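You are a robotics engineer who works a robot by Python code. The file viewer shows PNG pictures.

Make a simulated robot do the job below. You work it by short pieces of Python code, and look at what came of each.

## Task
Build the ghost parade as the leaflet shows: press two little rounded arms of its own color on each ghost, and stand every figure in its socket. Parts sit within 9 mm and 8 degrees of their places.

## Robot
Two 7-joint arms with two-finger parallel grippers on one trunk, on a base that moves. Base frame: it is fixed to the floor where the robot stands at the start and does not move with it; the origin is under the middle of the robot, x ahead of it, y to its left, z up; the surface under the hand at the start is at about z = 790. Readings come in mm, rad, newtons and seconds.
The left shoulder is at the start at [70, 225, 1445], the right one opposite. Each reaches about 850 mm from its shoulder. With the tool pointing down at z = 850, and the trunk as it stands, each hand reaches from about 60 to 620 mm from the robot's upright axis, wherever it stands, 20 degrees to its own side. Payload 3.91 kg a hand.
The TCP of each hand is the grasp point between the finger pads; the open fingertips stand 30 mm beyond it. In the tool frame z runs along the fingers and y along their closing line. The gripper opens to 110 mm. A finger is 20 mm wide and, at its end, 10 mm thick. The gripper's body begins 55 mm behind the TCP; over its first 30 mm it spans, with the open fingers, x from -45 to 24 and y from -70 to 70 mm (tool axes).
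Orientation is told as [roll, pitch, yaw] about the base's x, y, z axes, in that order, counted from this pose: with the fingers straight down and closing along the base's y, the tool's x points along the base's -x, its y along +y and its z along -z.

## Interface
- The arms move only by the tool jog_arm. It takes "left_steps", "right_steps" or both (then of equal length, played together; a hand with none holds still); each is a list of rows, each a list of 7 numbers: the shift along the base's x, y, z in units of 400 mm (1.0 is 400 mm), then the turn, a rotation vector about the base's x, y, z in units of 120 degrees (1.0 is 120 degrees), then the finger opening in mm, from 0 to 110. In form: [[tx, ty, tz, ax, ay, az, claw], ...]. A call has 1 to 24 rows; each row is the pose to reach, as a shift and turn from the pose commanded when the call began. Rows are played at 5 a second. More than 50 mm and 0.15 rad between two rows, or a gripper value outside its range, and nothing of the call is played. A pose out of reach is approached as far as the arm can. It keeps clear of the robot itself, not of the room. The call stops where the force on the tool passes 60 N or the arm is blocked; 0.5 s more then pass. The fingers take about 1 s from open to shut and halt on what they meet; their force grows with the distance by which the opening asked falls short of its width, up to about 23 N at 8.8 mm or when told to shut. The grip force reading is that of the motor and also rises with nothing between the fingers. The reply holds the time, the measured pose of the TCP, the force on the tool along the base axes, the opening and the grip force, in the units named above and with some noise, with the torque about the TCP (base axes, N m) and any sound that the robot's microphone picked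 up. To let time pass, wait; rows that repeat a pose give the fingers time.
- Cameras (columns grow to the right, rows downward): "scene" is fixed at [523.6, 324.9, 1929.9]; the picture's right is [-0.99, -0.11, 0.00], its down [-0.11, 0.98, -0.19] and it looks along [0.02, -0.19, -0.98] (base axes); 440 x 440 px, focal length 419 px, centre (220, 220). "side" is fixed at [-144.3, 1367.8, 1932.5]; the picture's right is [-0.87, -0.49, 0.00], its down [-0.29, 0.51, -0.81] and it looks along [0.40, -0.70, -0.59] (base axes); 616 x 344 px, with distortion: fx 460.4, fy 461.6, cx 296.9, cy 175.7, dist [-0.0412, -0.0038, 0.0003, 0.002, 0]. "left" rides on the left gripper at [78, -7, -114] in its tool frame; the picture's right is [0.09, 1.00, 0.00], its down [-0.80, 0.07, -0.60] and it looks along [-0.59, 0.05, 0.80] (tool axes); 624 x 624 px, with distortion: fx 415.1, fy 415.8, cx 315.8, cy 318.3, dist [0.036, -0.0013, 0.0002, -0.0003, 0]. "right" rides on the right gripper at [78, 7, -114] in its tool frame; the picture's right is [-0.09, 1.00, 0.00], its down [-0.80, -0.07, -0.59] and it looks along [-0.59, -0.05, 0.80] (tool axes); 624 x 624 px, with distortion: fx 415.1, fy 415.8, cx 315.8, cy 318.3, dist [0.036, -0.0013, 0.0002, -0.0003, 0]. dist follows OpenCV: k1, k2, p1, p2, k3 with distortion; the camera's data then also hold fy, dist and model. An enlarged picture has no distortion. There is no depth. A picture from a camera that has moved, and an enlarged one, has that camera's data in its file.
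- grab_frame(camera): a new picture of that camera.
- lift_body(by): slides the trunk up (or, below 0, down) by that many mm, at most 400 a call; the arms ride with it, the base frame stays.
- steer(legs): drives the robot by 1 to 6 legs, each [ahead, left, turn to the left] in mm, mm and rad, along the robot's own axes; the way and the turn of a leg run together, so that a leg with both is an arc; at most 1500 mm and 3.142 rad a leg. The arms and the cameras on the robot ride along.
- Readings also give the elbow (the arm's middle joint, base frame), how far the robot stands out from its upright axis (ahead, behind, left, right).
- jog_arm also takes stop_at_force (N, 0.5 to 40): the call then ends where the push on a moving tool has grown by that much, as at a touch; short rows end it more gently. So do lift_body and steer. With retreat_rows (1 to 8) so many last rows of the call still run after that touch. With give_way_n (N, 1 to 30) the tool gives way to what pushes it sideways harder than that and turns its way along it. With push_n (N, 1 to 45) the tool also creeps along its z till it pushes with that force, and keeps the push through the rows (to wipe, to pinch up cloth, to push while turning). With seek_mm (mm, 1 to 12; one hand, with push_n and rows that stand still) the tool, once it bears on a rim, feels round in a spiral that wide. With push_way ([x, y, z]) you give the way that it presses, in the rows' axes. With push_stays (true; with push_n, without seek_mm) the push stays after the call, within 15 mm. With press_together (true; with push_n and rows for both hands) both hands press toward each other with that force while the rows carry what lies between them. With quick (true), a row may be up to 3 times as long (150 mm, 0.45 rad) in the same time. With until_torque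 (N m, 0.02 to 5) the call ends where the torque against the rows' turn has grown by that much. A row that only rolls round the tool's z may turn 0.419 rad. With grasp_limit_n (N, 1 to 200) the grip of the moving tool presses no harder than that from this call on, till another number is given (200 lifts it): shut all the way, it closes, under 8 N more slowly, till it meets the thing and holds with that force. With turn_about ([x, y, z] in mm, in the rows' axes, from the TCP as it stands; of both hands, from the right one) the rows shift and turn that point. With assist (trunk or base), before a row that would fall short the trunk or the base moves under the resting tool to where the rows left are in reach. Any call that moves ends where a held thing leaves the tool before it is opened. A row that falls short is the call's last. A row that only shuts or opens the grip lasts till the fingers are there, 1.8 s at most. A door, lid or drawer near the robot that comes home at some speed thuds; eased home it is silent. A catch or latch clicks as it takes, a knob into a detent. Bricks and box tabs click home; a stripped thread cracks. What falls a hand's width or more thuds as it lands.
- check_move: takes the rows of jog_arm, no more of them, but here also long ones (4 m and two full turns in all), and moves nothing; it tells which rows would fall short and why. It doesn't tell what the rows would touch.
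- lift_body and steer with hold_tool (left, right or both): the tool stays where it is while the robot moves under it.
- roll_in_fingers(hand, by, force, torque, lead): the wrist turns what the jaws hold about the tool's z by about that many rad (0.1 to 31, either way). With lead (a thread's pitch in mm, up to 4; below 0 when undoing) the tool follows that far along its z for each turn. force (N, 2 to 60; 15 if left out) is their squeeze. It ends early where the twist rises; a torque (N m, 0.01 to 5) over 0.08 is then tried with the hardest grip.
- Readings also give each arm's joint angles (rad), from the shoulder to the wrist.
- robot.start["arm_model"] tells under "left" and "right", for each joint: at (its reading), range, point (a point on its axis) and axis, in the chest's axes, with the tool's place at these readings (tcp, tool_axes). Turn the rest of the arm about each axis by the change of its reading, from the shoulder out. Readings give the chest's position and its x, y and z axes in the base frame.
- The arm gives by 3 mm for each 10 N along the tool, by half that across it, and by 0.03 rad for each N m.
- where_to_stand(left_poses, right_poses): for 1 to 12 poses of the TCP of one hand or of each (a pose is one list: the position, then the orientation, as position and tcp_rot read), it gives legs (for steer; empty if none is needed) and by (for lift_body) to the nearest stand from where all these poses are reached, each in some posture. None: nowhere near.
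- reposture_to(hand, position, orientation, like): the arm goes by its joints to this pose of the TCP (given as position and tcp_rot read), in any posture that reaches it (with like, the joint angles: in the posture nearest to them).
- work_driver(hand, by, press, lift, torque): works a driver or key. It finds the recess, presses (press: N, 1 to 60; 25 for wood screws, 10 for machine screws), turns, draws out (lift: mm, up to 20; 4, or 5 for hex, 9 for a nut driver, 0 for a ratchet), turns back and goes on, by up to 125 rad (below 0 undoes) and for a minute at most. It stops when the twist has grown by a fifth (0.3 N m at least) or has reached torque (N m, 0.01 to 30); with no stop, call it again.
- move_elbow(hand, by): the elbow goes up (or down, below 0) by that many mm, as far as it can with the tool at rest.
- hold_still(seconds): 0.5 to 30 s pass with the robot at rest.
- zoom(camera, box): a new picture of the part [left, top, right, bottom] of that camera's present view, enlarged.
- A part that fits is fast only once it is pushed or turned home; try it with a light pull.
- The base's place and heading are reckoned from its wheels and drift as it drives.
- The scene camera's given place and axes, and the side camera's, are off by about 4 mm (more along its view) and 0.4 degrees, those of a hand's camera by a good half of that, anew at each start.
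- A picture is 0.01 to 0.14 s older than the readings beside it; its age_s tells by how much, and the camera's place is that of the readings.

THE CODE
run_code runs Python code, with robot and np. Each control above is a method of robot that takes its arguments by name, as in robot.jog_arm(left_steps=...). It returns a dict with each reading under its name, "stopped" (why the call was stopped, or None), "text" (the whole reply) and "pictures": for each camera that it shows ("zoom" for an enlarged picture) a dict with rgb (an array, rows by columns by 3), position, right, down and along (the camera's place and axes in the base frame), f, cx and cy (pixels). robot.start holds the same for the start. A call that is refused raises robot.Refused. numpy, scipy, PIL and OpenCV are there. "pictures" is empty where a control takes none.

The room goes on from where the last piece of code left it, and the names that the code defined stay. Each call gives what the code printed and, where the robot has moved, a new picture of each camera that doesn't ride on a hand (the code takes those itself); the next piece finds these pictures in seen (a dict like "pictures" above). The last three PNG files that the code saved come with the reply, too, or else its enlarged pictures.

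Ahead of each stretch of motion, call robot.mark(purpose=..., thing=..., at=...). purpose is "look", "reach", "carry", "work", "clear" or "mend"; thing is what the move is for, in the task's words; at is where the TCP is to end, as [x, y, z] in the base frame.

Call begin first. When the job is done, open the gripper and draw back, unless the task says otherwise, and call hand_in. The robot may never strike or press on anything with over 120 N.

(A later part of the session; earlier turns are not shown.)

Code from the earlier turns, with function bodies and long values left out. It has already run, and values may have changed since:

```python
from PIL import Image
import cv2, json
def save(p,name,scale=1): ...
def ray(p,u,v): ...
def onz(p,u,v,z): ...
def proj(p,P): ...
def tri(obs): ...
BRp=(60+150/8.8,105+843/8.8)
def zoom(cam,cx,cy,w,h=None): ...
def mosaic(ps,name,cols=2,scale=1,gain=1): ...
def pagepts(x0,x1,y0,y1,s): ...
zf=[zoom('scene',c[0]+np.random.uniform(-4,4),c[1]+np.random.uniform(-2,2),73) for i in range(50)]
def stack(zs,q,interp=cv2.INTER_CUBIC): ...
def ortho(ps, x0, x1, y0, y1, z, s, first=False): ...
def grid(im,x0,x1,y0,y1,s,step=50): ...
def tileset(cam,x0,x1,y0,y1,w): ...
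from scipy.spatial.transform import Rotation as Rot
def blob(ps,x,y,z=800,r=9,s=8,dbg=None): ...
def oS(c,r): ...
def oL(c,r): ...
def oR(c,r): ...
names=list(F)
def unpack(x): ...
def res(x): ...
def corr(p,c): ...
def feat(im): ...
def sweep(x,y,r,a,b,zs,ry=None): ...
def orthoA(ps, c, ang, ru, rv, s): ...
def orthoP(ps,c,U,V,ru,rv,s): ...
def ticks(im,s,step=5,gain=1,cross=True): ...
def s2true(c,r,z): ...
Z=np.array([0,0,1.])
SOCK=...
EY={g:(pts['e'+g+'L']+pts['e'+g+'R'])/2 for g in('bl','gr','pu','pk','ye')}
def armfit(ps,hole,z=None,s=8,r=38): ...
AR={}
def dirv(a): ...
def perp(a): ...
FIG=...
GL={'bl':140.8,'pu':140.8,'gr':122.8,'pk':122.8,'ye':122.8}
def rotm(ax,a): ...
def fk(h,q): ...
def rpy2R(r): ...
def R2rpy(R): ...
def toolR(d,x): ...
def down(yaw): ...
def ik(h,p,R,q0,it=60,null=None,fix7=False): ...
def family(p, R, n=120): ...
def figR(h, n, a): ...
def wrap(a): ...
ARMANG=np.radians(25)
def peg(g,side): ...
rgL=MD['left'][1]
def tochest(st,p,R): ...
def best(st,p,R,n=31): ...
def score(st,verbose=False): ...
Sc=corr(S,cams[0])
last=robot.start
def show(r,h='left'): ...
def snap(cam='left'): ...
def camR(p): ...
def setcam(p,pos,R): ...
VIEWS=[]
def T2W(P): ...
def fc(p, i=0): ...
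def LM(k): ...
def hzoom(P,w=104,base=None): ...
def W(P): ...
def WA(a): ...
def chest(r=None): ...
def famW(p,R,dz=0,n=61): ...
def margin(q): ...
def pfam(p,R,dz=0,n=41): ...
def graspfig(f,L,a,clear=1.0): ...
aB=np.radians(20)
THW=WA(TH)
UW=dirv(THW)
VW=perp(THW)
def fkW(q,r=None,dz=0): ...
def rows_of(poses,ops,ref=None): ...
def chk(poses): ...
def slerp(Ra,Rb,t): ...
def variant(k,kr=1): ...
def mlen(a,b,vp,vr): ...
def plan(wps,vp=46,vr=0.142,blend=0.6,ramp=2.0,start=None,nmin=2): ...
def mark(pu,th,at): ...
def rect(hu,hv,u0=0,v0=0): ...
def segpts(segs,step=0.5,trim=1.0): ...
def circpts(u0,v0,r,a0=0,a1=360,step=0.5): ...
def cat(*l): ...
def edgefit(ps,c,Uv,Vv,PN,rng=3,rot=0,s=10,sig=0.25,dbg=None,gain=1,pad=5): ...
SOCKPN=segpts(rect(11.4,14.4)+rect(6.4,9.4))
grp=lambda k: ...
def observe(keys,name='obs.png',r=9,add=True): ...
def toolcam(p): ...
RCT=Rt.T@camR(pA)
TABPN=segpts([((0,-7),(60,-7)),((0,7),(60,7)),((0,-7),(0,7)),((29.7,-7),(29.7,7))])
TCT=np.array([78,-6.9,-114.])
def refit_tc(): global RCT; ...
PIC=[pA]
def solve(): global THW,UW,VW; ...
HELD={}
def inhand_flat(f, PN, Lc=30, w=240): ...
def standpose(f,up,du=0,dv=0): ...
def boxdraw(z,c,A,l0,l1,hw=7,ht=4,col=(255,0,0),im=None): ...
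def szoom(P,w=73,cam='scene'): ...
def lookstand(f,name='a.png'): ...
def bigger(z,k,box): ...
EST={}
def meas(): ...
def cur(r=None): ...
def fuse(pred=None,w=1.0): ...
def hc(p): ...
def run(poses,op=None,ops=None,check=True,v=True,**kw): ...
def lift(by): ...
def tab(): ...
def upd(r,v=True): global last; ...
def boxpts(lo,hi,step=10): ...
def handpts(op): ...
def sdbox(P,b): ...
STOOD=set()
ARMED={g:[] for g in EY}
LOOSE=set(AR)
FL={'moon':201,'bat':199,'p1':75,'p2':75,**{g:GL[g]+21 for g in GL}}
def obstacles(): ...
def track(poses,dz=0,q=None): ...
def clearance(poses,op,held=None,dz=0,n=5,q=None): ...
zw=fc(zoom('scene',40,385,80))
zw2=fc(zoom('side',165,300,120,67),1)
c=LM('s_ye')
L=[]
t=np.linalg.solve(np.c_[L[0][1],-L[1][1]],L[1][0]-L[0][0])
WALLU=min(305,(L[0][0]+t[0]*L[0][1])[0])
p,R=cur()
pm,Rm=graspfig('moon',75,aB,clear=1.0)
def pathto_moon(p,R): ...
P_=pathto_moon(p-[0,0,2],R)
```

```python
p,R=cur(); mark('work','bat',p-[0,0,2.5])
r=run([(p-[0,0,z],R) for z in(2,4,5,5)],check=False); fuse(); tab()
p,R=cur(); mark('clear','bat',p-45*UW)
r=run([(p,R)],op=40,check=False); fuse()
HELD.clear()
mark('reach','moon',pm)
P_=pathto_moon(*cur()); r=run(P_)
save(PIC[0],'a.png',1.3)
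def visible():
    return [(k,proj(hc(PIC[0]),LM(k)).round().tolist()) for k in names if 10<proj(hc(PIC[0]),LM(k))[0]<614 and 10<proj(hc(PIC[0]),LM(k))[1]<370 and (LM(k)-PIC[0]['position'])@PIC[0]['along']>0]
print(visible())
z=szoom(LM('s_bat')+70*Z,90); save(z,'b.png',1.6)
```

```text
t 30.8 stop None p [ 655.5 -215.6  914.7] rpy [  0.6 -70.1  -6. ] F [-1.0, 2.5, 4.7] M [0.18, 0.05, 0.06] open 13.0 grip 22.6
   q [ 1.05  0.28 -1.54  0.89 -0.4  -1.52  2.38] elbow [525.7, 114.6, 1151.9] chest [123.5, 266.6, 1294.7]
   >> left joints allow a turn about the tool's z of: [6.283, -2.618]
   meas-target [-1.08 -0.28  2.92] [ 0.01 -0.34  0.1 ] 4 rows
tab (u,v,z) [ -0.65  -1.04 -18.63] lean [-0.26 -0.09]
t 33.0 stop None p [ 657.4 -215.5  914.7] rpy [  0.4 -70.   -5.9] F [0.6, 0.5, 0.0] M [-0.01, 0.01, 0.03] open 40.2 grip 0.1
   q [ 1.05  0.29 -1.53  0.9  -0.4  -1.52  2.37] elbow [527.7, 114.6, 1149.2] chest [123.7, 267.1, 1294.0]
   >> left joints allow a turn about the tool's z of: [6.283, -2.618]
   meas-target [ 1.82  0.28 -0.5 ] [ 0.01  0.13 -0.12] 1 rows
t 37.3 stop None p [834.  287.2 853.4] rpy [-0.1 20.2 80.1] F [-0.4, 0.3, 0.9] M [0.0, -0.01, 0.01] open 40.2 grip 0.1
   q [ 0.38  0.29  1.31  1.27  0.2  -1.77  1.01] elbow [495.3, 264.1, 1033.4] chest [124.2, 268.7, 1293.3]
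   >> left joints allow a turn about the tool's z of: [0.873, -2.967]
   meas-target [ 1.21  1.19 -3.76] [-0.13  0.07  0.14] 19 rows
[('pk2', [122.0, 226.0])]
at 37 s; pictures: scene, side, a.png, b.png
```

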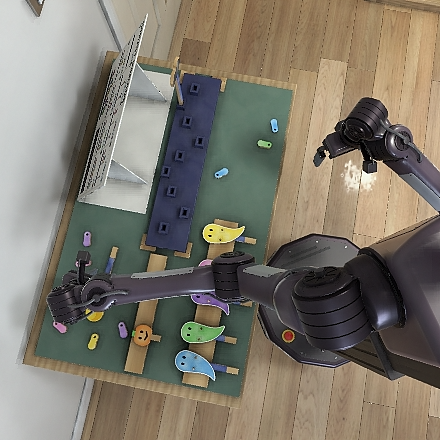

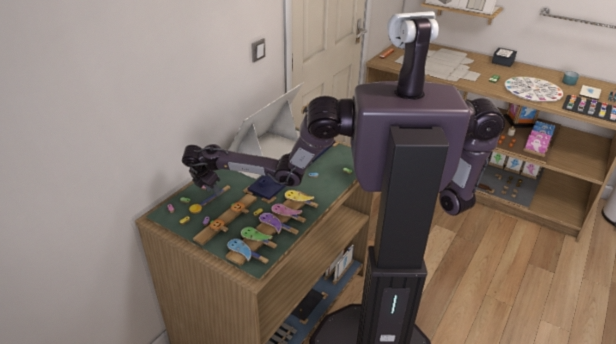

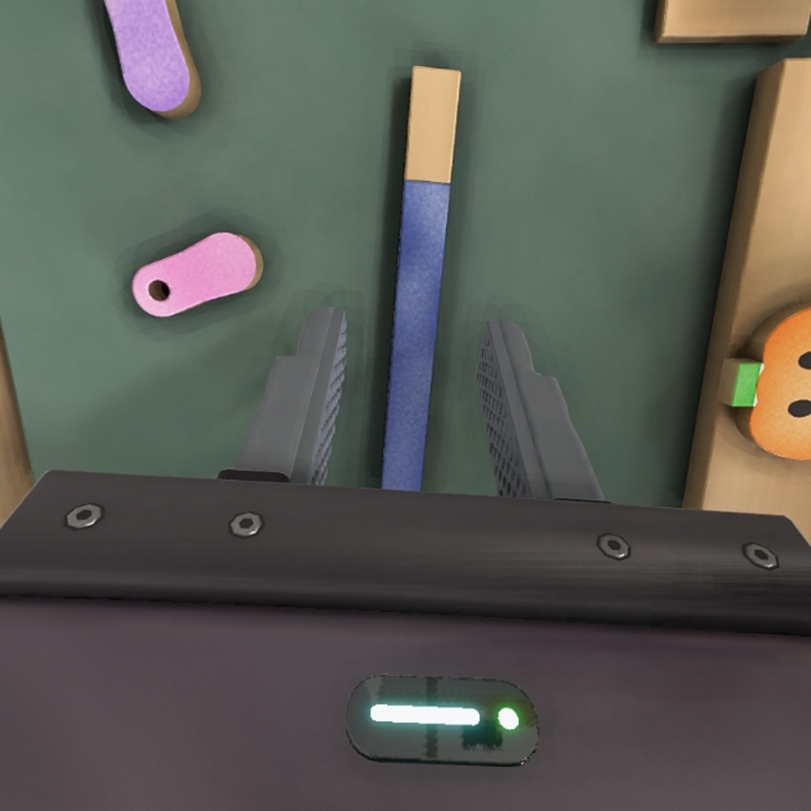

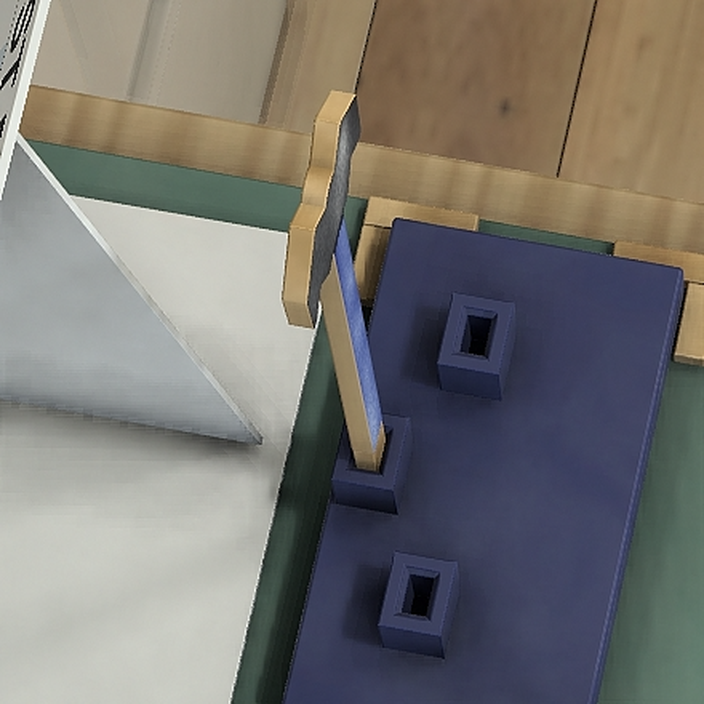

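```python
def observe(keys,name='obs.png',r=9,add=True):
    base=PIC[0]; ob=[]; dbg=[]; out={}
    for k in keys:
        P=LM(k); dist=np.linalg.norm(P-base['position'])
        if k[:2]=='s_':
            zc=hc(hzoom(P,max(104,min(260,415*48/dist)),base)); d=[]; Q,x,s_=edgefit([zc],P,UW,VW,SOCKPN,rng=2.5,dbg=d,gain=2,pad=1); dbg.append(cv2.resize(d[0],(144,144))); a=s_*100
        else:
            zc=hc(hzoom(P,max(104,min(200,415*32/dist)),base)); Q,a=blob([zc],P[0],P[1],P[2],r=r,dbg=dbg)
        ob.append((k,camR(zc).T@(Q-zc['position']))); out[k]=Q; print(k,'off',Q-LM(k),'area',round(a,1))
    if add: p,R=meas(); VIEWS.append((p+R@TCT,R@RCT,ob,True))
    if name: mosaic(dbg,name,cols=min(8,len(dbg)))
    return out
def hzoom(P,w=104,base=None):
    u,v=proj(hc(PIC[0]),P); u=min(max(u,w/2),624-w/2); v=min(max(v,w/2),624-w/2)
    return zoom('left',u,v,w)
fuse(); print(refit_tc())
observe(['pk2'],name=None,add=True)
def findfig(f,PN,Lc=30,w=240):
    e,hd=FIG[f]; e=W(e); hd=WA(hd); d=[]; zr=hzoom(e+Lc*dirv(hd),w)
    Q,x,s_=edgefit([hc(zr)],e,dirv(hd),perp(hd),PN,rng=2.5,rot=0.03,dbg=d,pad=1); print(f,'seen off',Q-e,np.degrees(x[2]).round(2)); return Q-e,d[0]
off,d=findfig('moon',TABPN)
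pm,Rm=graspfig('moon',75,aB,clear=1.0); pm=pm+off; p,R=cur(); print(p,pm)
r=run(plan([(pm,Rm)],vp=10,ramp=1.5),op=28)
r=run([cur()],op=0,check=False)
d=inhand_flat('moon',TABPN); save(PIC[0],'a.png',1.3)
```

```text
(array([  78.03,   -6.12, -114.32]), array([0.97, 0.72, 0.99]), 16, array([0.08, 0.09, 0.05]))
pk2 off [-0.54 -0.3   0.  ] area 32.0
moon seen off [-0.14  0.08  0.  ] 0.0
[833.58 287.6  852.64] [832.23 286.49 834.4 ]
t 39.0 stop None p [831.2 284.9 834.4] rpy [ 0.1 19.8 79.7] F [0.3, -0.9, -0.4] M [-0.01, 0.01, 0.01] open 28.0 grip 0.0
   q [ 0.37  0.28  1.32  1.23  0.19 -1.72  0.99] elbow [492.0, 265.8, 1032.4] chest [124.3, 268.7, 1293.3]
   >> left joints allow a turn about the tool's z of: [0.873, -3.142]
   meas-target [-0.94 -0.5  -0.51] [ 0.24  0.01 -0.27] 4 rows
t 40.0 stop None p [832.  285.  836.1] rpy [ 0.1 19.7 79.9] F [0.3, 0.5, -0.2] M [0.01, -0.01, 0.01] open 13.0 grip 22.3
   q [ 0.37  0.28  1.31  1.23  0.2  -1.72  1.  ] elbow [492.0, 265.8, 1032.4] chest [124.3, 268.7, 1293.3]
   >> left joints allow a turn about the tool's z of: [0.873, -3.142]
   meas-target [-0.62 -1.18  1.22] [ 0.18  0.03 -0.06] 1 rows
shift [0.68 1.77] -0.58 tab end in tool [69.16  0.95 55.63] h [-0.94 -0.01 -0.34]
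at 40 s; pictures: scene, side, a.png
```

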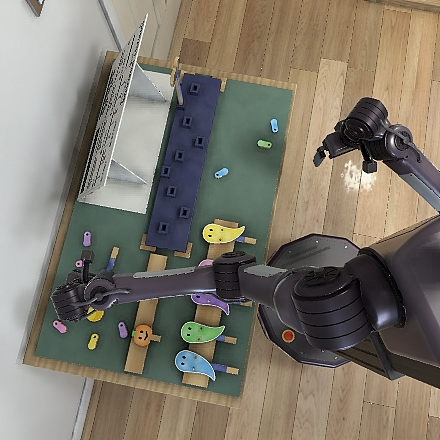

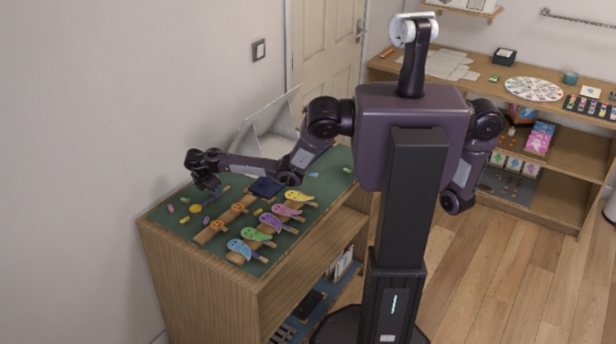

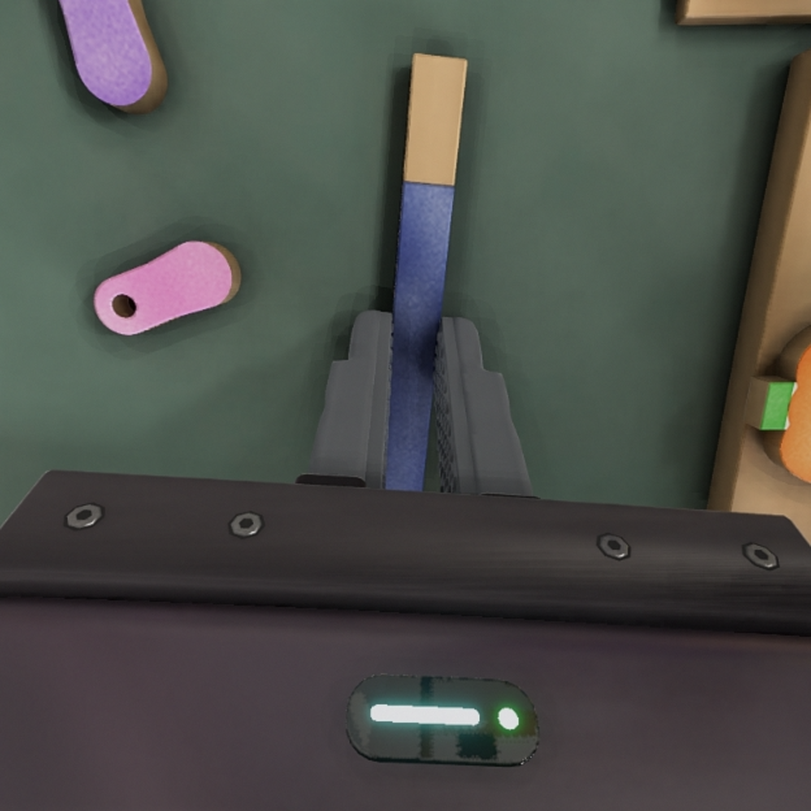

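```python
def heldpts():
    f=HELD['f']; L=FL[f]; P=[boxpts([0,-7,-4],[L-20,7,4],7)]
    if f in EY: P+=[boxpts([L-110,-31,-4],[L,31,4],7),boxpts([L-59,-44,4],[L-30,44,14],7)]
    else: P+=[boxpts([L-48,-26,-4],[L,26,4],7)]
    return HELD['e']+np.vstack(P)@HELD['A'].T
ps,Rs=standpose('moon',9); p,R=cur()
wps=[(p+[0,0,30],R),(np.array([700,200,935.]),slerp(R,Rs,0.45)),(ps+[-30,40,28],slerp(R,Rs,0.9)),(ps+[0,0,18],Rs),(ps,Rs)]
P_=plan(wps,vp=38,vr=0.13); clearance(P_,14,heldpts(),n=8); chk(P_+[standpose('moon',-22)])
```

```text
clear: [('held', 'table', 8.6, 0), ('held', 's_moon', 9.0, 18), ('fing', 'table', 10.2, 0), ('held', 's_pk', 15.4, 7), ('held', 'gr1', 21.5, 0), ('held', 'base', 22.0, 4), ('held', 's_p1', 25.8, 11), ('held', 's_bl', 26.5, 13)] | my ik err 0.0 q [ 0.9   0.96 -1.57  1.77 -0.32 -1.73  2.45] rows 19
every row is in reach
at 40 s; pictures: scene, side
```

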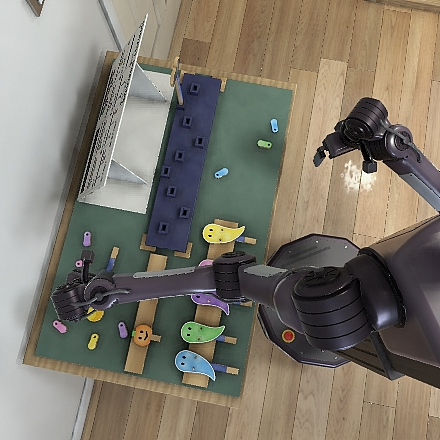

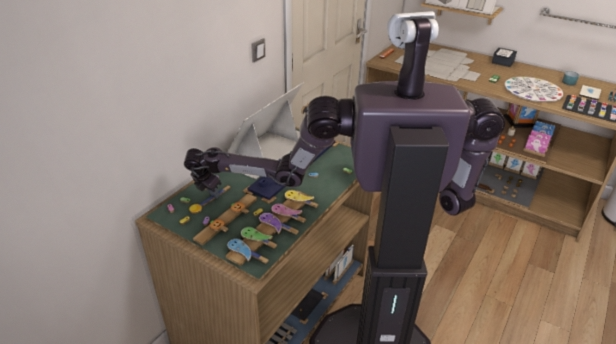

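```python
mark('carry','moon',standpose('moon',-20)[0])
r=run(P_)
lookstand('moon')
```

```text
t 44.3 stop None p [675.1 -10.  934.5] rpy [ -1.  -70.   -4.8] F [-1.0, -0.5, 0.2] M [0.03, 0.02, -0.06] open 13.0 grip 23.4
   q [ 0.79  0.94 -1.38  1.77 -0.64 -1.76  2.65] elbow [620.3, 290.0, 1159.1] chest [124.2, 268.6, 1295.2]
   >> left joints allow a turn about the tool's z of: [2.094, -1.571]
   meas-target [-0.5   0.52  2.3 ] [ 0.11  0.16 -0.21] 19 rows
tab end from socket (u,v,z) [-0.55  0.35 10.55] lean (u,v) [ 0.12 -0.07]
at 44 s; pictures: scene, side, a.png
```

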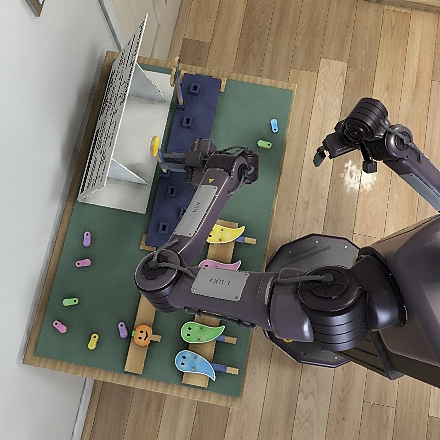

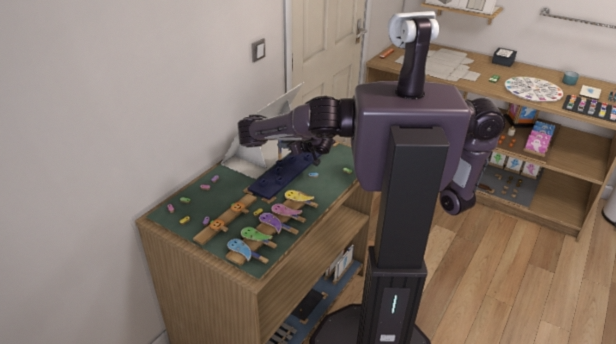

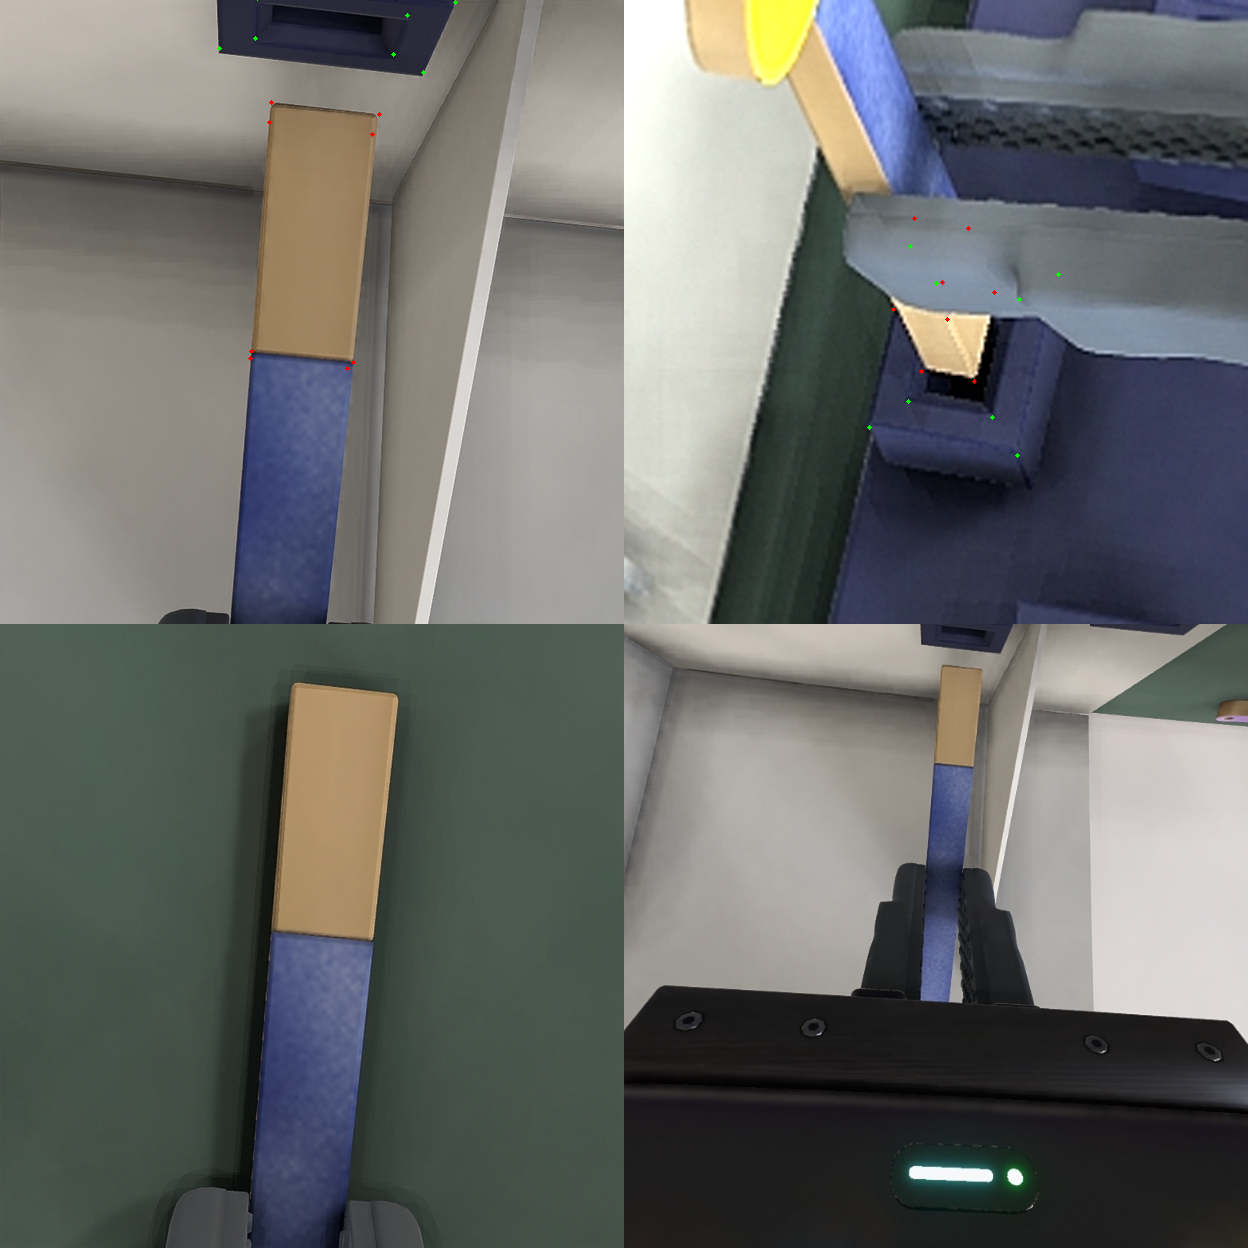

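```python
o=tab(); EST['p']+=(-0.85-o[0])*UW
mark('work','moon',standpose('moon',-20)[0])
r=run([standpose('moon',z) for z in [6,2,-2,-6.5,-11,-15.5,-19,-22,-24.5,-27,-29,-31,-33,-35]],stop_at_force=22); tab()
lookstand('moon')
```

```text
tab (u,v,z) [-0.55  0.35 10.55] lean [ 0.12 -0.07]
t 47.3 stop stopped in row 13 (left hand): the force on the tool changed by as much as was asked; the commanded pose now lies on the row's line, as far along as the tool got p [677.1 -12.  903.9] rpy [ -1.4 -71.   -4.3] F [0.2, 2.8, 3.3] M [0.14, -0.07, 0.09] open 13.0 grip 22.4
   q [ 0.89  0.89 -1.59  1.67 -0.51 -1.72  2.66] elbow [623.2, 270.5, 1166.3] chest [122.7, 267.1, 1294.1]
   >> left joints allow a turn about the tool's z of: [2.269, -1.745]
   >> stopped in row 13 (left hand): the force on the tool changed by as much as was asked; the commanded pose now lies on the row's line, as far along as the tool got
   meas-target [ 0.99 -1.08 15.57] [-0.08 -0.87 -0.03] 14 rows
tab (u,v,z) [  2.37  -0.99 -18.97] lean [-0.88 -0.  ]
tab end from socket (u,v,z) [  2.37  -0.99 -18.97] lean (u,v) [-0.88 -0.  ]
at 47 s; pictures: scene, side, a.png
```

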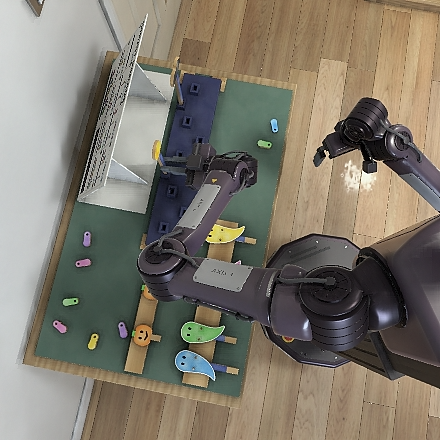

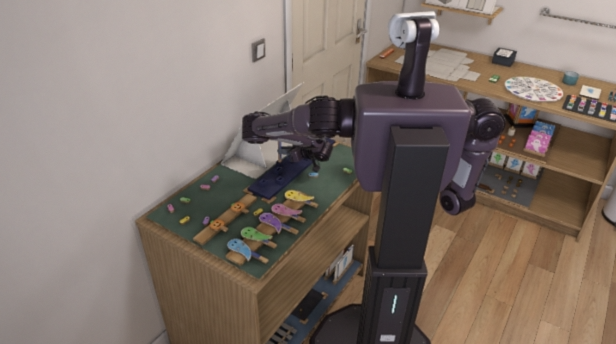

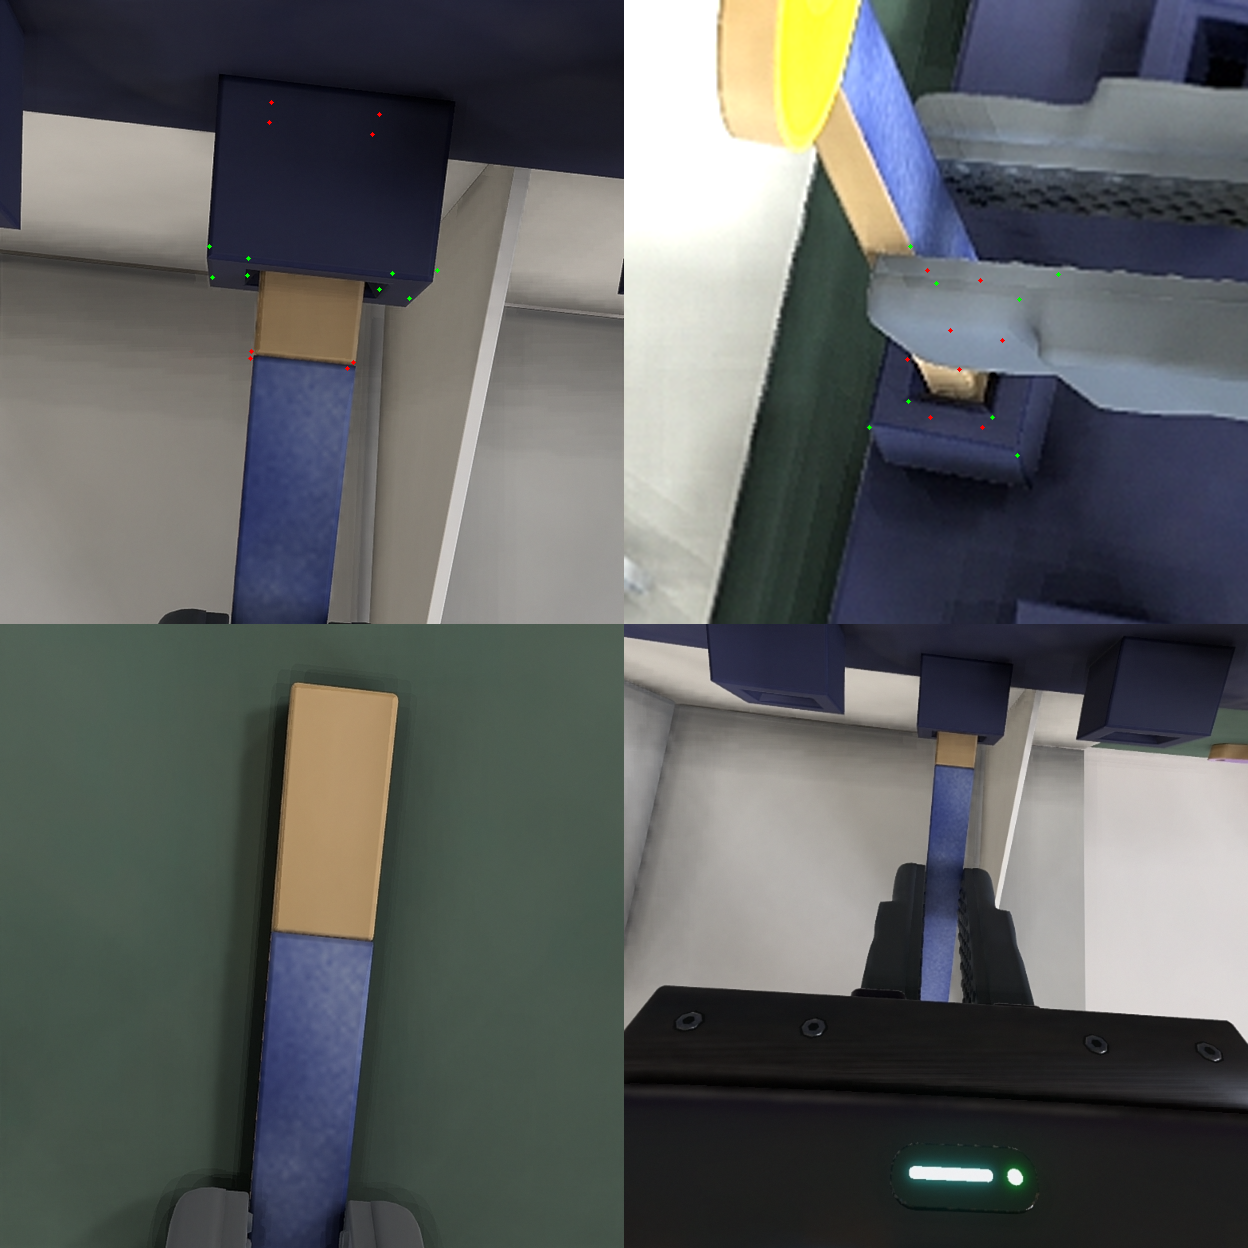

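```python
p,R=cur(); z0=hzoom(LM('s_moon')+5*Z,160)
r=run([(p+[0,0,z],R) for z in(1.5,3,4,4,4,4)],check=False); fuse(); tab()
z1=zoom('left',*(np.array([PIC[0]['cx'],PIC[0]['cy']])+(312-np.array([z0['cx'],z0['cy']]))*415.1/z0['f']),160)
mosaic([z0,z1],'a.png',gain=1.8)
```

```text
t 48.6 stop None p [675.1 -12.5 906.6] rpy [ -0.8 -70.6  -4.6] F [0.8, 1.9, -1.6] M [0.15, -0.06, 0.04] open 13.0 grip 23.3
   q [ 0.87  0.9  -1.56  1.68 -0.51 -1.73  2.64] elbow [621.7, 272.7, 1165.5] chest [124.7, 268.6, 1294.2]
   >> left joints allow a turn about the tool's z of: [2.269, -1.745]
   meas-target [-0.96 -0.58 -1.65] [0.23 0.4  0.19] 6 rows
tab (u,v,z) [  0.85  -1.29 -16.84] lean [-0.46 -0.19]
at 49 s; pictures: scene, side, a.png
```

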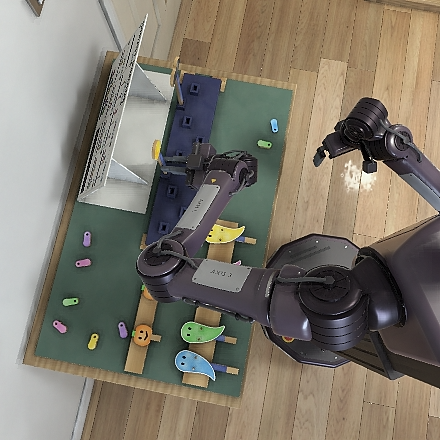

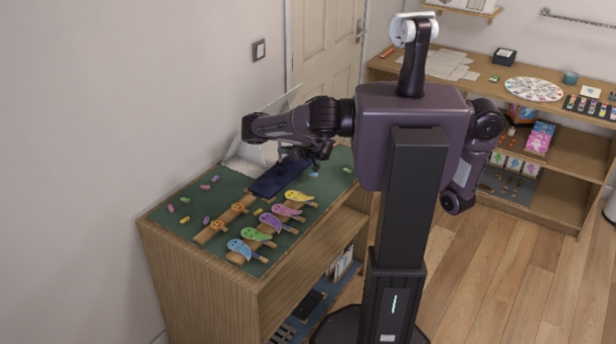

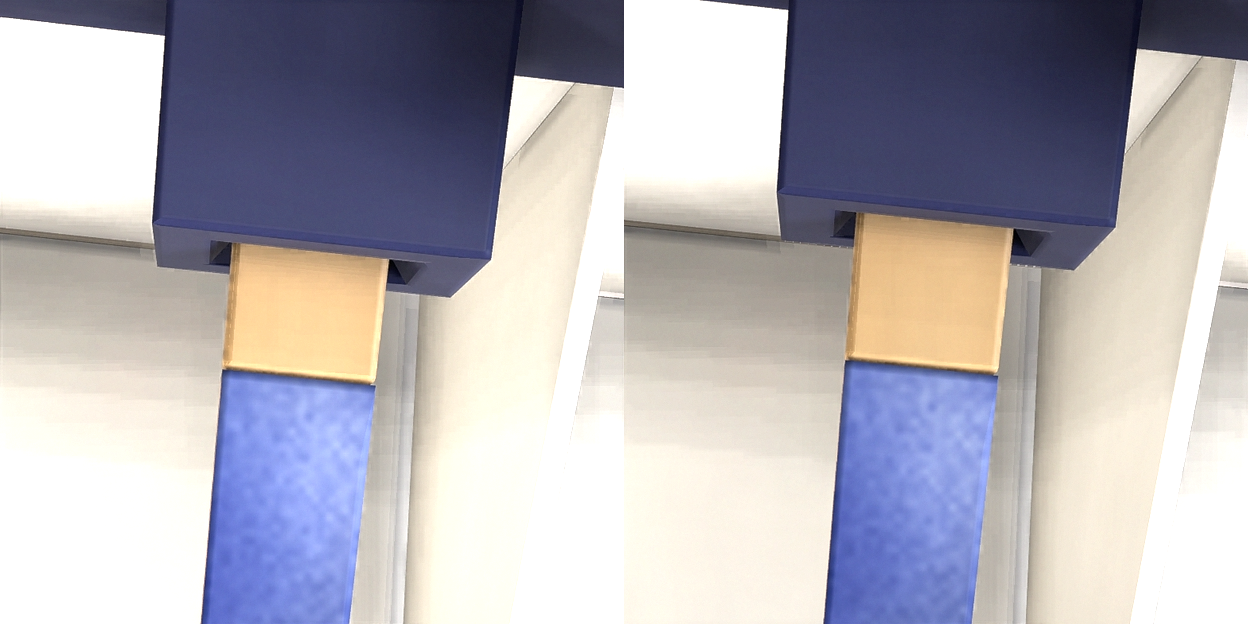

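```python
qq=pagepts(100,730,680,980,2.5); LF=np.clip(stack(zf,qq)*1.7,0,255).astype(np.uint8)
E={'pk':(253,220.5),'bl':(523.5,205),'ye':(792.5,271),'pu':(1066,253),'gr':(1335,320)}
Mx=np.array([[2.652,0,-0.743],[0.244,-2.25,0.943]])
def armoutline():
    a=np.radians(np.linspace(90,270,20)); b=np.radians(np.linspace(-95,95,20))
    return np.vstack([np.c_[8*np.cos(a),8*np.sin(a)],[[12,-8]],np.c_[23+9*np.cos(b),9*np.sin(b)],[[12,8]]])
rows_=[]; k=2.0
for ang in(15,25,35):
    ims=[]
    for g,(ex,ey) in E.items():
        x0,y0=int(ex-160),int(ey-20); im=cv2.resize(cv2.GaussianBlur(LF[y0:y0+140,x0:x0+300],(0,0),2),None,fx=1.2,fy=1.2*1.18,interpolation=cv2.INTER_CUBIC)
        for s in(-1,1):
            o=armoutline(); t=np.radians(ang); w=s*(13.5+o[:,0]*np.cos(t)-o[:,1]*np.sin(t)); h=-29+o[:,0]*np.sin(t)+o[:,1]*np.cos(t)
            pp=[(np.array([ex,ey])+np.c_[w,h,np.full_like(w,d)]@Mx.T-[x0,y0])*[1.2,1.2*1.18] for d in(0,10)]
            hull=cv2.convexHull(np.vstack(pp).astype(np.float32)); cv2.polylines(im,[(hull*16).astype(np.int32)],True,(255,0,0),1,cv2.LINE_AA,4)
        ims.append(im)
    rows_.append(np.hstack(ims))
Image.fromarray(np.vstack(rows_)).save('a.png')
```

```text
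at 49 s; pictures: a.png
```

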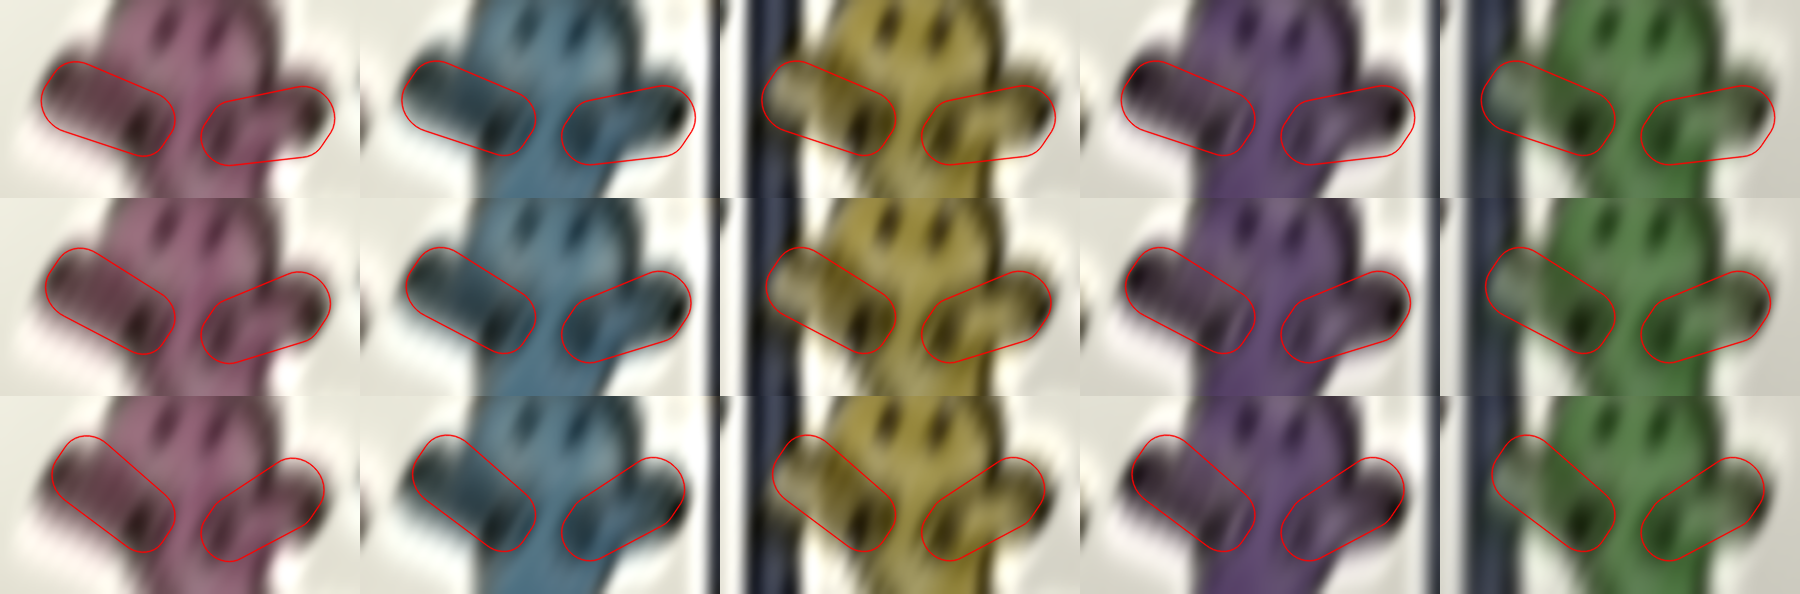

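```python
G=cv2.GaussianBlur(LF.astype(np.float32).mean(-1),(0,0),2.5)
for s in(-1,1):
    out=[]
    for g in('pk','bl','pu'):
        sc=[]; angs=np.arange(10,41)
        for ang in angs:
            o=armoutline(); t=np.radians(ang); w=s*(13.5+o[:,0]*np.cos(t)-o[:,1]*np.sin(t)); h=-29+o[:,0]*np.sin(t)+o[:,1]*np.cos(t)
            pp=np.vstack([np.array(E[g])+np.c_[w,h,np.full_like(w,d)]@Mx.T for d in(0,10)]); m=np.zeros(G.shape,np.uint8)
            cv2.fillPoly(m,[(cv2.convexHull(pp.astype(np.float32))*16).astype(np.int32)],255,cv2.LINE_AA,4); xs=np.arange(G.shape[1])[None]
            m=m*(s*(xs-E[g][0])>76); sc.append((G*m).sum()/m.sum())
        out.append(int(angs[np.argmin(sc)]))
    print(s,out)
GO=2.0  # grip centre from the hole, along the arm
def armgrasp(k,opt,hole=None,al=None,clear=1.0):
    hole=LM(k) if hole is None else hole; al=WA(AR[k][1]) if al is None else al
    return hole+GO*dirv(al)+Z*(-10+clear+30),down(al+(np.pi if opt=='B' else 0))
GPOSE={}
def ghostframe(g):
    if g in GPOSE: return GPOSE[g]
    return (LM('e'+g+'L')+LM('e'+g+'R'))/2,THW
def pegW(g,s):
    c,a=ghostframe(g); return c-29*dirv(a)+s*13.5*perp(a),a+s*(np.pi/2-ARMANG)
def armplace0(g,s,opt,up=0):
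    P,al=pegW(g,s); return P+GO*dirv(al)+Z*(31+up),down(al+(np.pi if opt=='B' else 0))
def ghostgrasp(g,a=np.radians(28),uc=-1.0,deep=8.0):
    # middle of the pad crosses the ghost's mid-plane at uc from the eyes, 'deep' before the finger's end
    c,hd=ghostframe(g); h=dirv(hd); R=figR(h,Z,a); m=c+uc*h-4*Z
    return m-(30-deep)*R[:,2],R
def hov(P,d): return (P[0]+[0,0,d],P[1])
def yawof(R): return R2rpy(R)[2]
def turnpath(a,b,h=45,via=None,sense=None,end=0,vp=46,vr=0.142):
    # from pose a up by h, over to b, down to 'end' above it; the turn runs along the way
    rv=Rot.from_matrix(b[1]@a[1].T).as_rotvec(); n=np.linalg.norm(rv)
    if sense is not None and rv[2]*sense<0: rv=rv*(1-2*np.pi/n)
    Rt=lambda t:Rot.from_rotvec(t*rv).as_matrix()@a[1]
    zt=max(a[0][2],b[0][2])+h; pa=np.r_[a[0][:2],zt]; pb=np.r_[b[0][:2],max(zt-10,b[0][2]+end+12)]
    pts_=[pa]+([np.array(v,float) for v in via] if via else [(pa+pb)/2+[0,0,5]])+[pb]; d=np.r_[0,np.cumsum(np.linalg.norm(np.diff(pts_,axis=0),axis=1))]; d/=d[-1]
    w=[(a[0]+[0,0,min(25,zt-a[0][2])],a[1])]+[(p,Rt(t)) for p,t in zip(pts_[1:],d[1:])]+[hov(b,end)]
    return w
STOOD.add('moon'); HELD_moon=dict(HELD)
p,R=cur(); g1=armgrasp('pk2','B'); pl1=armplace0('pk',-1,'B'); g2=armgrasp('pk1','B'); pl2=armplace0('pk',1,'B'); gg=ghostgrasp('pk')
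def leave_stand(p,R,tg,via,end=22,back=45):
    pb=p-back*UW+Z*12; pts_=[pb]+[np.array(v,float) for v in via]+[tg[0]+[0,0,end+25]]; d=np.r_[0,np.cumsum(np.linalg.norm(np.diff(pts_,axis=0),axis=1))]; d/=d[-1]
    return [(q,slerp(R,tg[1],t)) for q,t in zip(pts_,d)]+[hov(tg,end)]
w0=leave_stand(p,R,g1,[[660,170,925],[790,260,905]])
P_=plan(w0); q=clearance(P_,36)
w1=turnpath(g1,pl1,h=35); q=clearance(plan(w1,start=g1),16,q=q)
w2=turnpath(pl1,g2,h=30); q=clearance(plan(w2,start=pl1),32,q=q)
w3=turnpath(g2,pl2,h=35); q=clearance(plan(w3,start=g2),16,q=q)
w4=turnpath(pl2,gg,h=30); q=clearance(plan(w4,start=pl2),70,q=q)
chk(w0+[g1]+w1+w2+w3+w4)
```

```text
-1 [27, 28, 27]
1 [27, 28, 28]
clear: [('fing', 'moon_stem', 9.7, 0), ('fing', 'pk2', 16.1, 12), ('fing', 'pu1', 21.9, 12), ('fing', 'table', 23.0, 12), ('hand', 'bl1', 31.9, 0)] | my ik err 0.0 q [ 0.41  0.52  0.86  0.91  0.19 -1.56  0.21] rows 13
clear: [('fing', 'pk_stem', 0.9, 13), ('fing', 'pk', 0.9, 13), ('fing', 'pk_pegs', 1.0, 13), ('fing', 'pk2', 1.5, 0), ('fing', 'rail1', 9.0, 13)] | my ik err 0.0 q [-0.57 -0.04  0.25  2.21  0.93 -1.7   1.85] rows 14
clear: [('fing', 'table', 1.0, 19), ('fing', 'pk1', 6.9, 18), ('fing', 'pk_pegs', 8.9, 0), ('fing', 'pk_stem', 11.7, 0), ('fing', 'pk', 11.7, 0)] | my ik err 0.0 q [ 0.35  0.9   1.08  0.36 -0.17 -1.3  -0.58] rows 20
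clear: [('fing', 'pk1', 0.6, 0), ('fing', 'pk_stem', 0.9, 13), ('fing', 'pk', 0.9, 13), ('fing', 'pk_pegs', 1.0, 13), ('fing', 'pu', 7.6, 13)] | my ik err 105.9 q [-0.47 -0.4   0.71  2.27 -0.03 -1.63 -1.8 ] rows 14
clear: [('fing', 'rail1', -3.7, 16), ('fing', 'pu', -3.6, 16), ('fing', 'table', 4.2, 16), ('fing', 'pu_stem', 7.6, 16), ('fing', 'pk', 7.9, 15)] | my ik err 112.4 q [-0.09 -0.16  0.84  1.84  0.07 -2.01  0.09] rows 17
left hand would fall short: row 13, 16, 17, 18, 19, 20, 21, 22 (row 13: the arm would meet the robot's body; short by 204.0 mm and 1.204 rad; another posture of the arm reaches the last pose; with assist the robot looks for a place from which the rows are in reach)
at 49 s; pictures: scene, side
```

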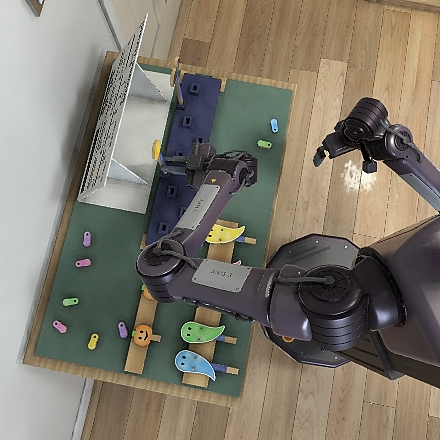

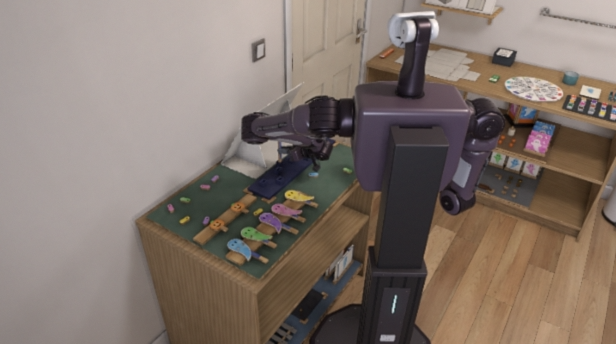

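```python
ARMANG=np.radians(26)
aG=np.radians(12)
RAILU={'pk':3.6,'bl':-7.4,'gr':-7.4,'pu':-2.6,'ye':-3.3}
def ghostgrasp(g,a=None,urear=-8.0,clear=1.0):
    a=aG if a is None else a; c,hd=ghostframe(g); h=dirv(hd); R=figR(h,Z,a); t=np.tan(a)
    # finger's end edge passes 'clear' over the rail's far edge; its rear side crosses the face plane at urear
    ur=RAILU[g]+1.0; zr=-8+clear
    # rear corner (u0,z0): z0=zr+(ur-u0)*t ; urear=u0+(0-z0)*t
    u0=(urear+t*(zr+ur*t))/(1+t*t); z0=zr+(ur-u0)*t
    tip=c+u0*h+z0*Z-10*R[:,0]
    return tip-30*R[:,2],R
def summary(P,dz):
    f=[(q,E) for q,E in famW(*P,dz,121) if q[1]>-0.1 and margin(q)>0.03 and q[1]<1.5]
    if not f: return 'none'
    q7=np.array([q[6] for q,E in f]); segs=np.split(np.arange(len(f)),np.nonzero(np.diff(q7)>0.11)[0]+1)
    return ' '.join('[%.1f..%.1f m%.2f]'%(q7[s[0]],q7[s[-1]],max(margin(f[i][0]) for i in s)) for s in segs)
zc=chest()[0][2]
for zt in(1350,1430):
    print('trunk',zt)
    for g in EY:
        for s in(1,-1):
            for o in'AB': print(' ',g,s,o,round(np.degrees(yawof(armplace0(g,s,o)[1]))),summary(armplace0(g,s,o,15),zt-zc))
        print(' ',g,'grasp',summary(hov(ghostgrasp(g),20),zt-zc))
```

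```text
trunk 1350
  bl 1 A 58 [-2.6..-1.8 m0.50] [1.2..1.3 m0.13] [2.6..2.6 m0.11]
  bl 1 B -122 [-1.9..-1.8 m0.14] [-0.6..-0.5 m0.13] [0.6..1.3 m0.51]
  bl -1 A -70 [0.4..0.5 m0.14] [1.5..2.2 m0.53]
  bl -1 B 110 [-2.8..-2.6 m0.14] [-1.6..-0.9 m0.53]
  bl grasp [-3.0..-2.8 m0.15] [-1.3..-0.9 m0.18] [0.0..0.3 m0.16] [1.8..1.8 m0.03] [2.6..3.0 m0.30]
  gr 1 A 58 [-2.5..-1.6 m0.44] [2.8..2.9 m0.12]
  gr 1 B -122 [-0.3..-0.2 m0.12] [0.6..1.5 m0.42]
  gr -1 A -70 [0.7..0.8 m0.16] [1.5..2.5 m0.34]
  gr -1 B 110 [-2.5..-2.4 m0.15] [-1.6..-0.6 m0.36]
  gr grasp [-3.0..-2.6 m0.25] [-1.0..-0.9 m0.14] [2.0..2.1 m0.07] [2.7..3.0 m0.25]
  pu 1 A 58 [-3.0..-3.0 m0.05] [-2.4..-2.3 m0.27] [-1.7..-1.4 m0.27]
  pu 1 B -122 [0.0..0.2 m0.18] [0.8..0.9 m0.25] [1.5..1.7 m0.28]
  pu -1 A -70 [1.0..1.3 m0.20] [1.8..1.8 m0.14] [2.6..2.7 m0.18]
  pu -1 B 110 [-2.0..-1.8 m0.20] [-1.4..-1.4 m0.19] [-0.6..-0.4 m0.23]
  pu grasp [-2.8..-2.5 m0.31] [-0.8..-0.5 m0.14] [2.4..2.5 m0.22] [2.8..2.8 m0.13]
  pk 1 A 58 [-2.8..-2.4 m0.28] [-1.3..-1.3 m0.10]
  pk 1 B -122 [0.4..0.7 m0.28] [1.8..1.8 m0.05]
  pk -1 A -70 [-1.8..-1.7 m0.13] [1.4..1.8 m0.44]
  pk -1 B 110 [-1.8..-1.3 m0.43] [1.4..1.5 m0.14]
  pk grasp [-2.5..-2.4 m0.32] [-0.5..-0.2 m0.17] [2.6..2.8 m0.31]
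  ye 1 A 58 [-2.4..-1.9 m0.51] [0.8..1.4 m0.39]
  ye 1 B -122 [-2.4..-1.8 m0.39] [0.8..1.2 m0.51]
  ye -1 A -70 [-1.3..-0.5 m0.39] [1.8..2.2 m0.55]
  ye -1 B 110 [-1.3..-0.9 m0.56] [1.8..2.6 m0.39]
  ye grasp [-2.2..-2.2 m0.09] [-0.3..0.2 m0.19] [2.8..3.0 m0.19]
trunk 1430
  bl 1 A 58 [-1.7..-0.8 m0.36] [1.9..2.6 m0.34]
  bl 1 B -122 [-1.2..-0.6 m0.34] [1.5..2.4 m0.35]
  bl -1 A -70 [-0.2..0.4 m0.36] [2.4..3.0 m0.30]
  bl -1 B 110 [-3.0..-2.7 m0.15] [-0.8..-0.0 m0.32] [3.0..3.0 m0.05]
  bl grasp [-2.8..-2.3 m0.24] [-1.8..-0.9 m0.39] [-0.1..0.9 m0.39] [1.4..1.9 m0.25]
  gr 1 A 58 [-1.6..-1.0 m0.36] [2.2..2.8 m0.37]
  gr 1 B -122 [-1.0..-0.3 m0.37] [1.5..2.1 m0.36]
  gr -1 A -70 [0.0..0.8 m0.40] [2.6..3.0 m0.24]
  gr -1 B 110 [-3.0..-2.4 m0.25] [-0.6..-0.2 m0.35]
  gr grasp [-2.7..-2.2 m0.27] [-1.5..-1.2 m0.31] [0.6..0.9 m0.31] [1.6..2.5 m0.29]
  pu 1 A 58 [-3.0..-2.5 m0.50] [-1.3..-1.1 m0.21] [2.3..3.0 m0.44]
  pu 1 B -122 [-0.8..0.7 m0.64] [1.9..2.0 m0.21]
  pu -1 A -70 [0.1..1.7 m0.64] [2.9..2.9 m0.10]
  pu -1 B 110 [-3.0..-1.4 m0.64] [-0.3..-0.2 m0.11]
  pu grasp [-2.5..-2.1 m0.32] [1.9..2.8 m0.54]
  pk 1 A 58 [-3.0..-2.2 m0.64] [2.4..3.0 m0.44]
  pk 1 B -122 [-0.8..0.9 m0.65]
  pk -1 A -70 [0.1..1.9 m0.68]
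  pk -1 B 110 [-3.0..-1.2 m0.68]
  pk grasp [-2.4..-2.1 m0.31] [2.1..3.0 m0.47]
  ye 1 A 58 [-3.0..-1.9 m0.74] [2.1..3.0 m0.44]
  ye 1 B -122 [-1.0..1.2 m0.74]
  ye -1 A -70 [-0.3..2.2 m0.72]
  ye -1 B 110 [-3.0..-0.9 m0.71] [2.8..3.0 m0.20]
  ye grasp [-2.1..-2.0 m0.11] [1.4..1.7 m0.31] [2.3..3.0 m0.35]
at 49 s; pictures: none, as the robot has not moved
```

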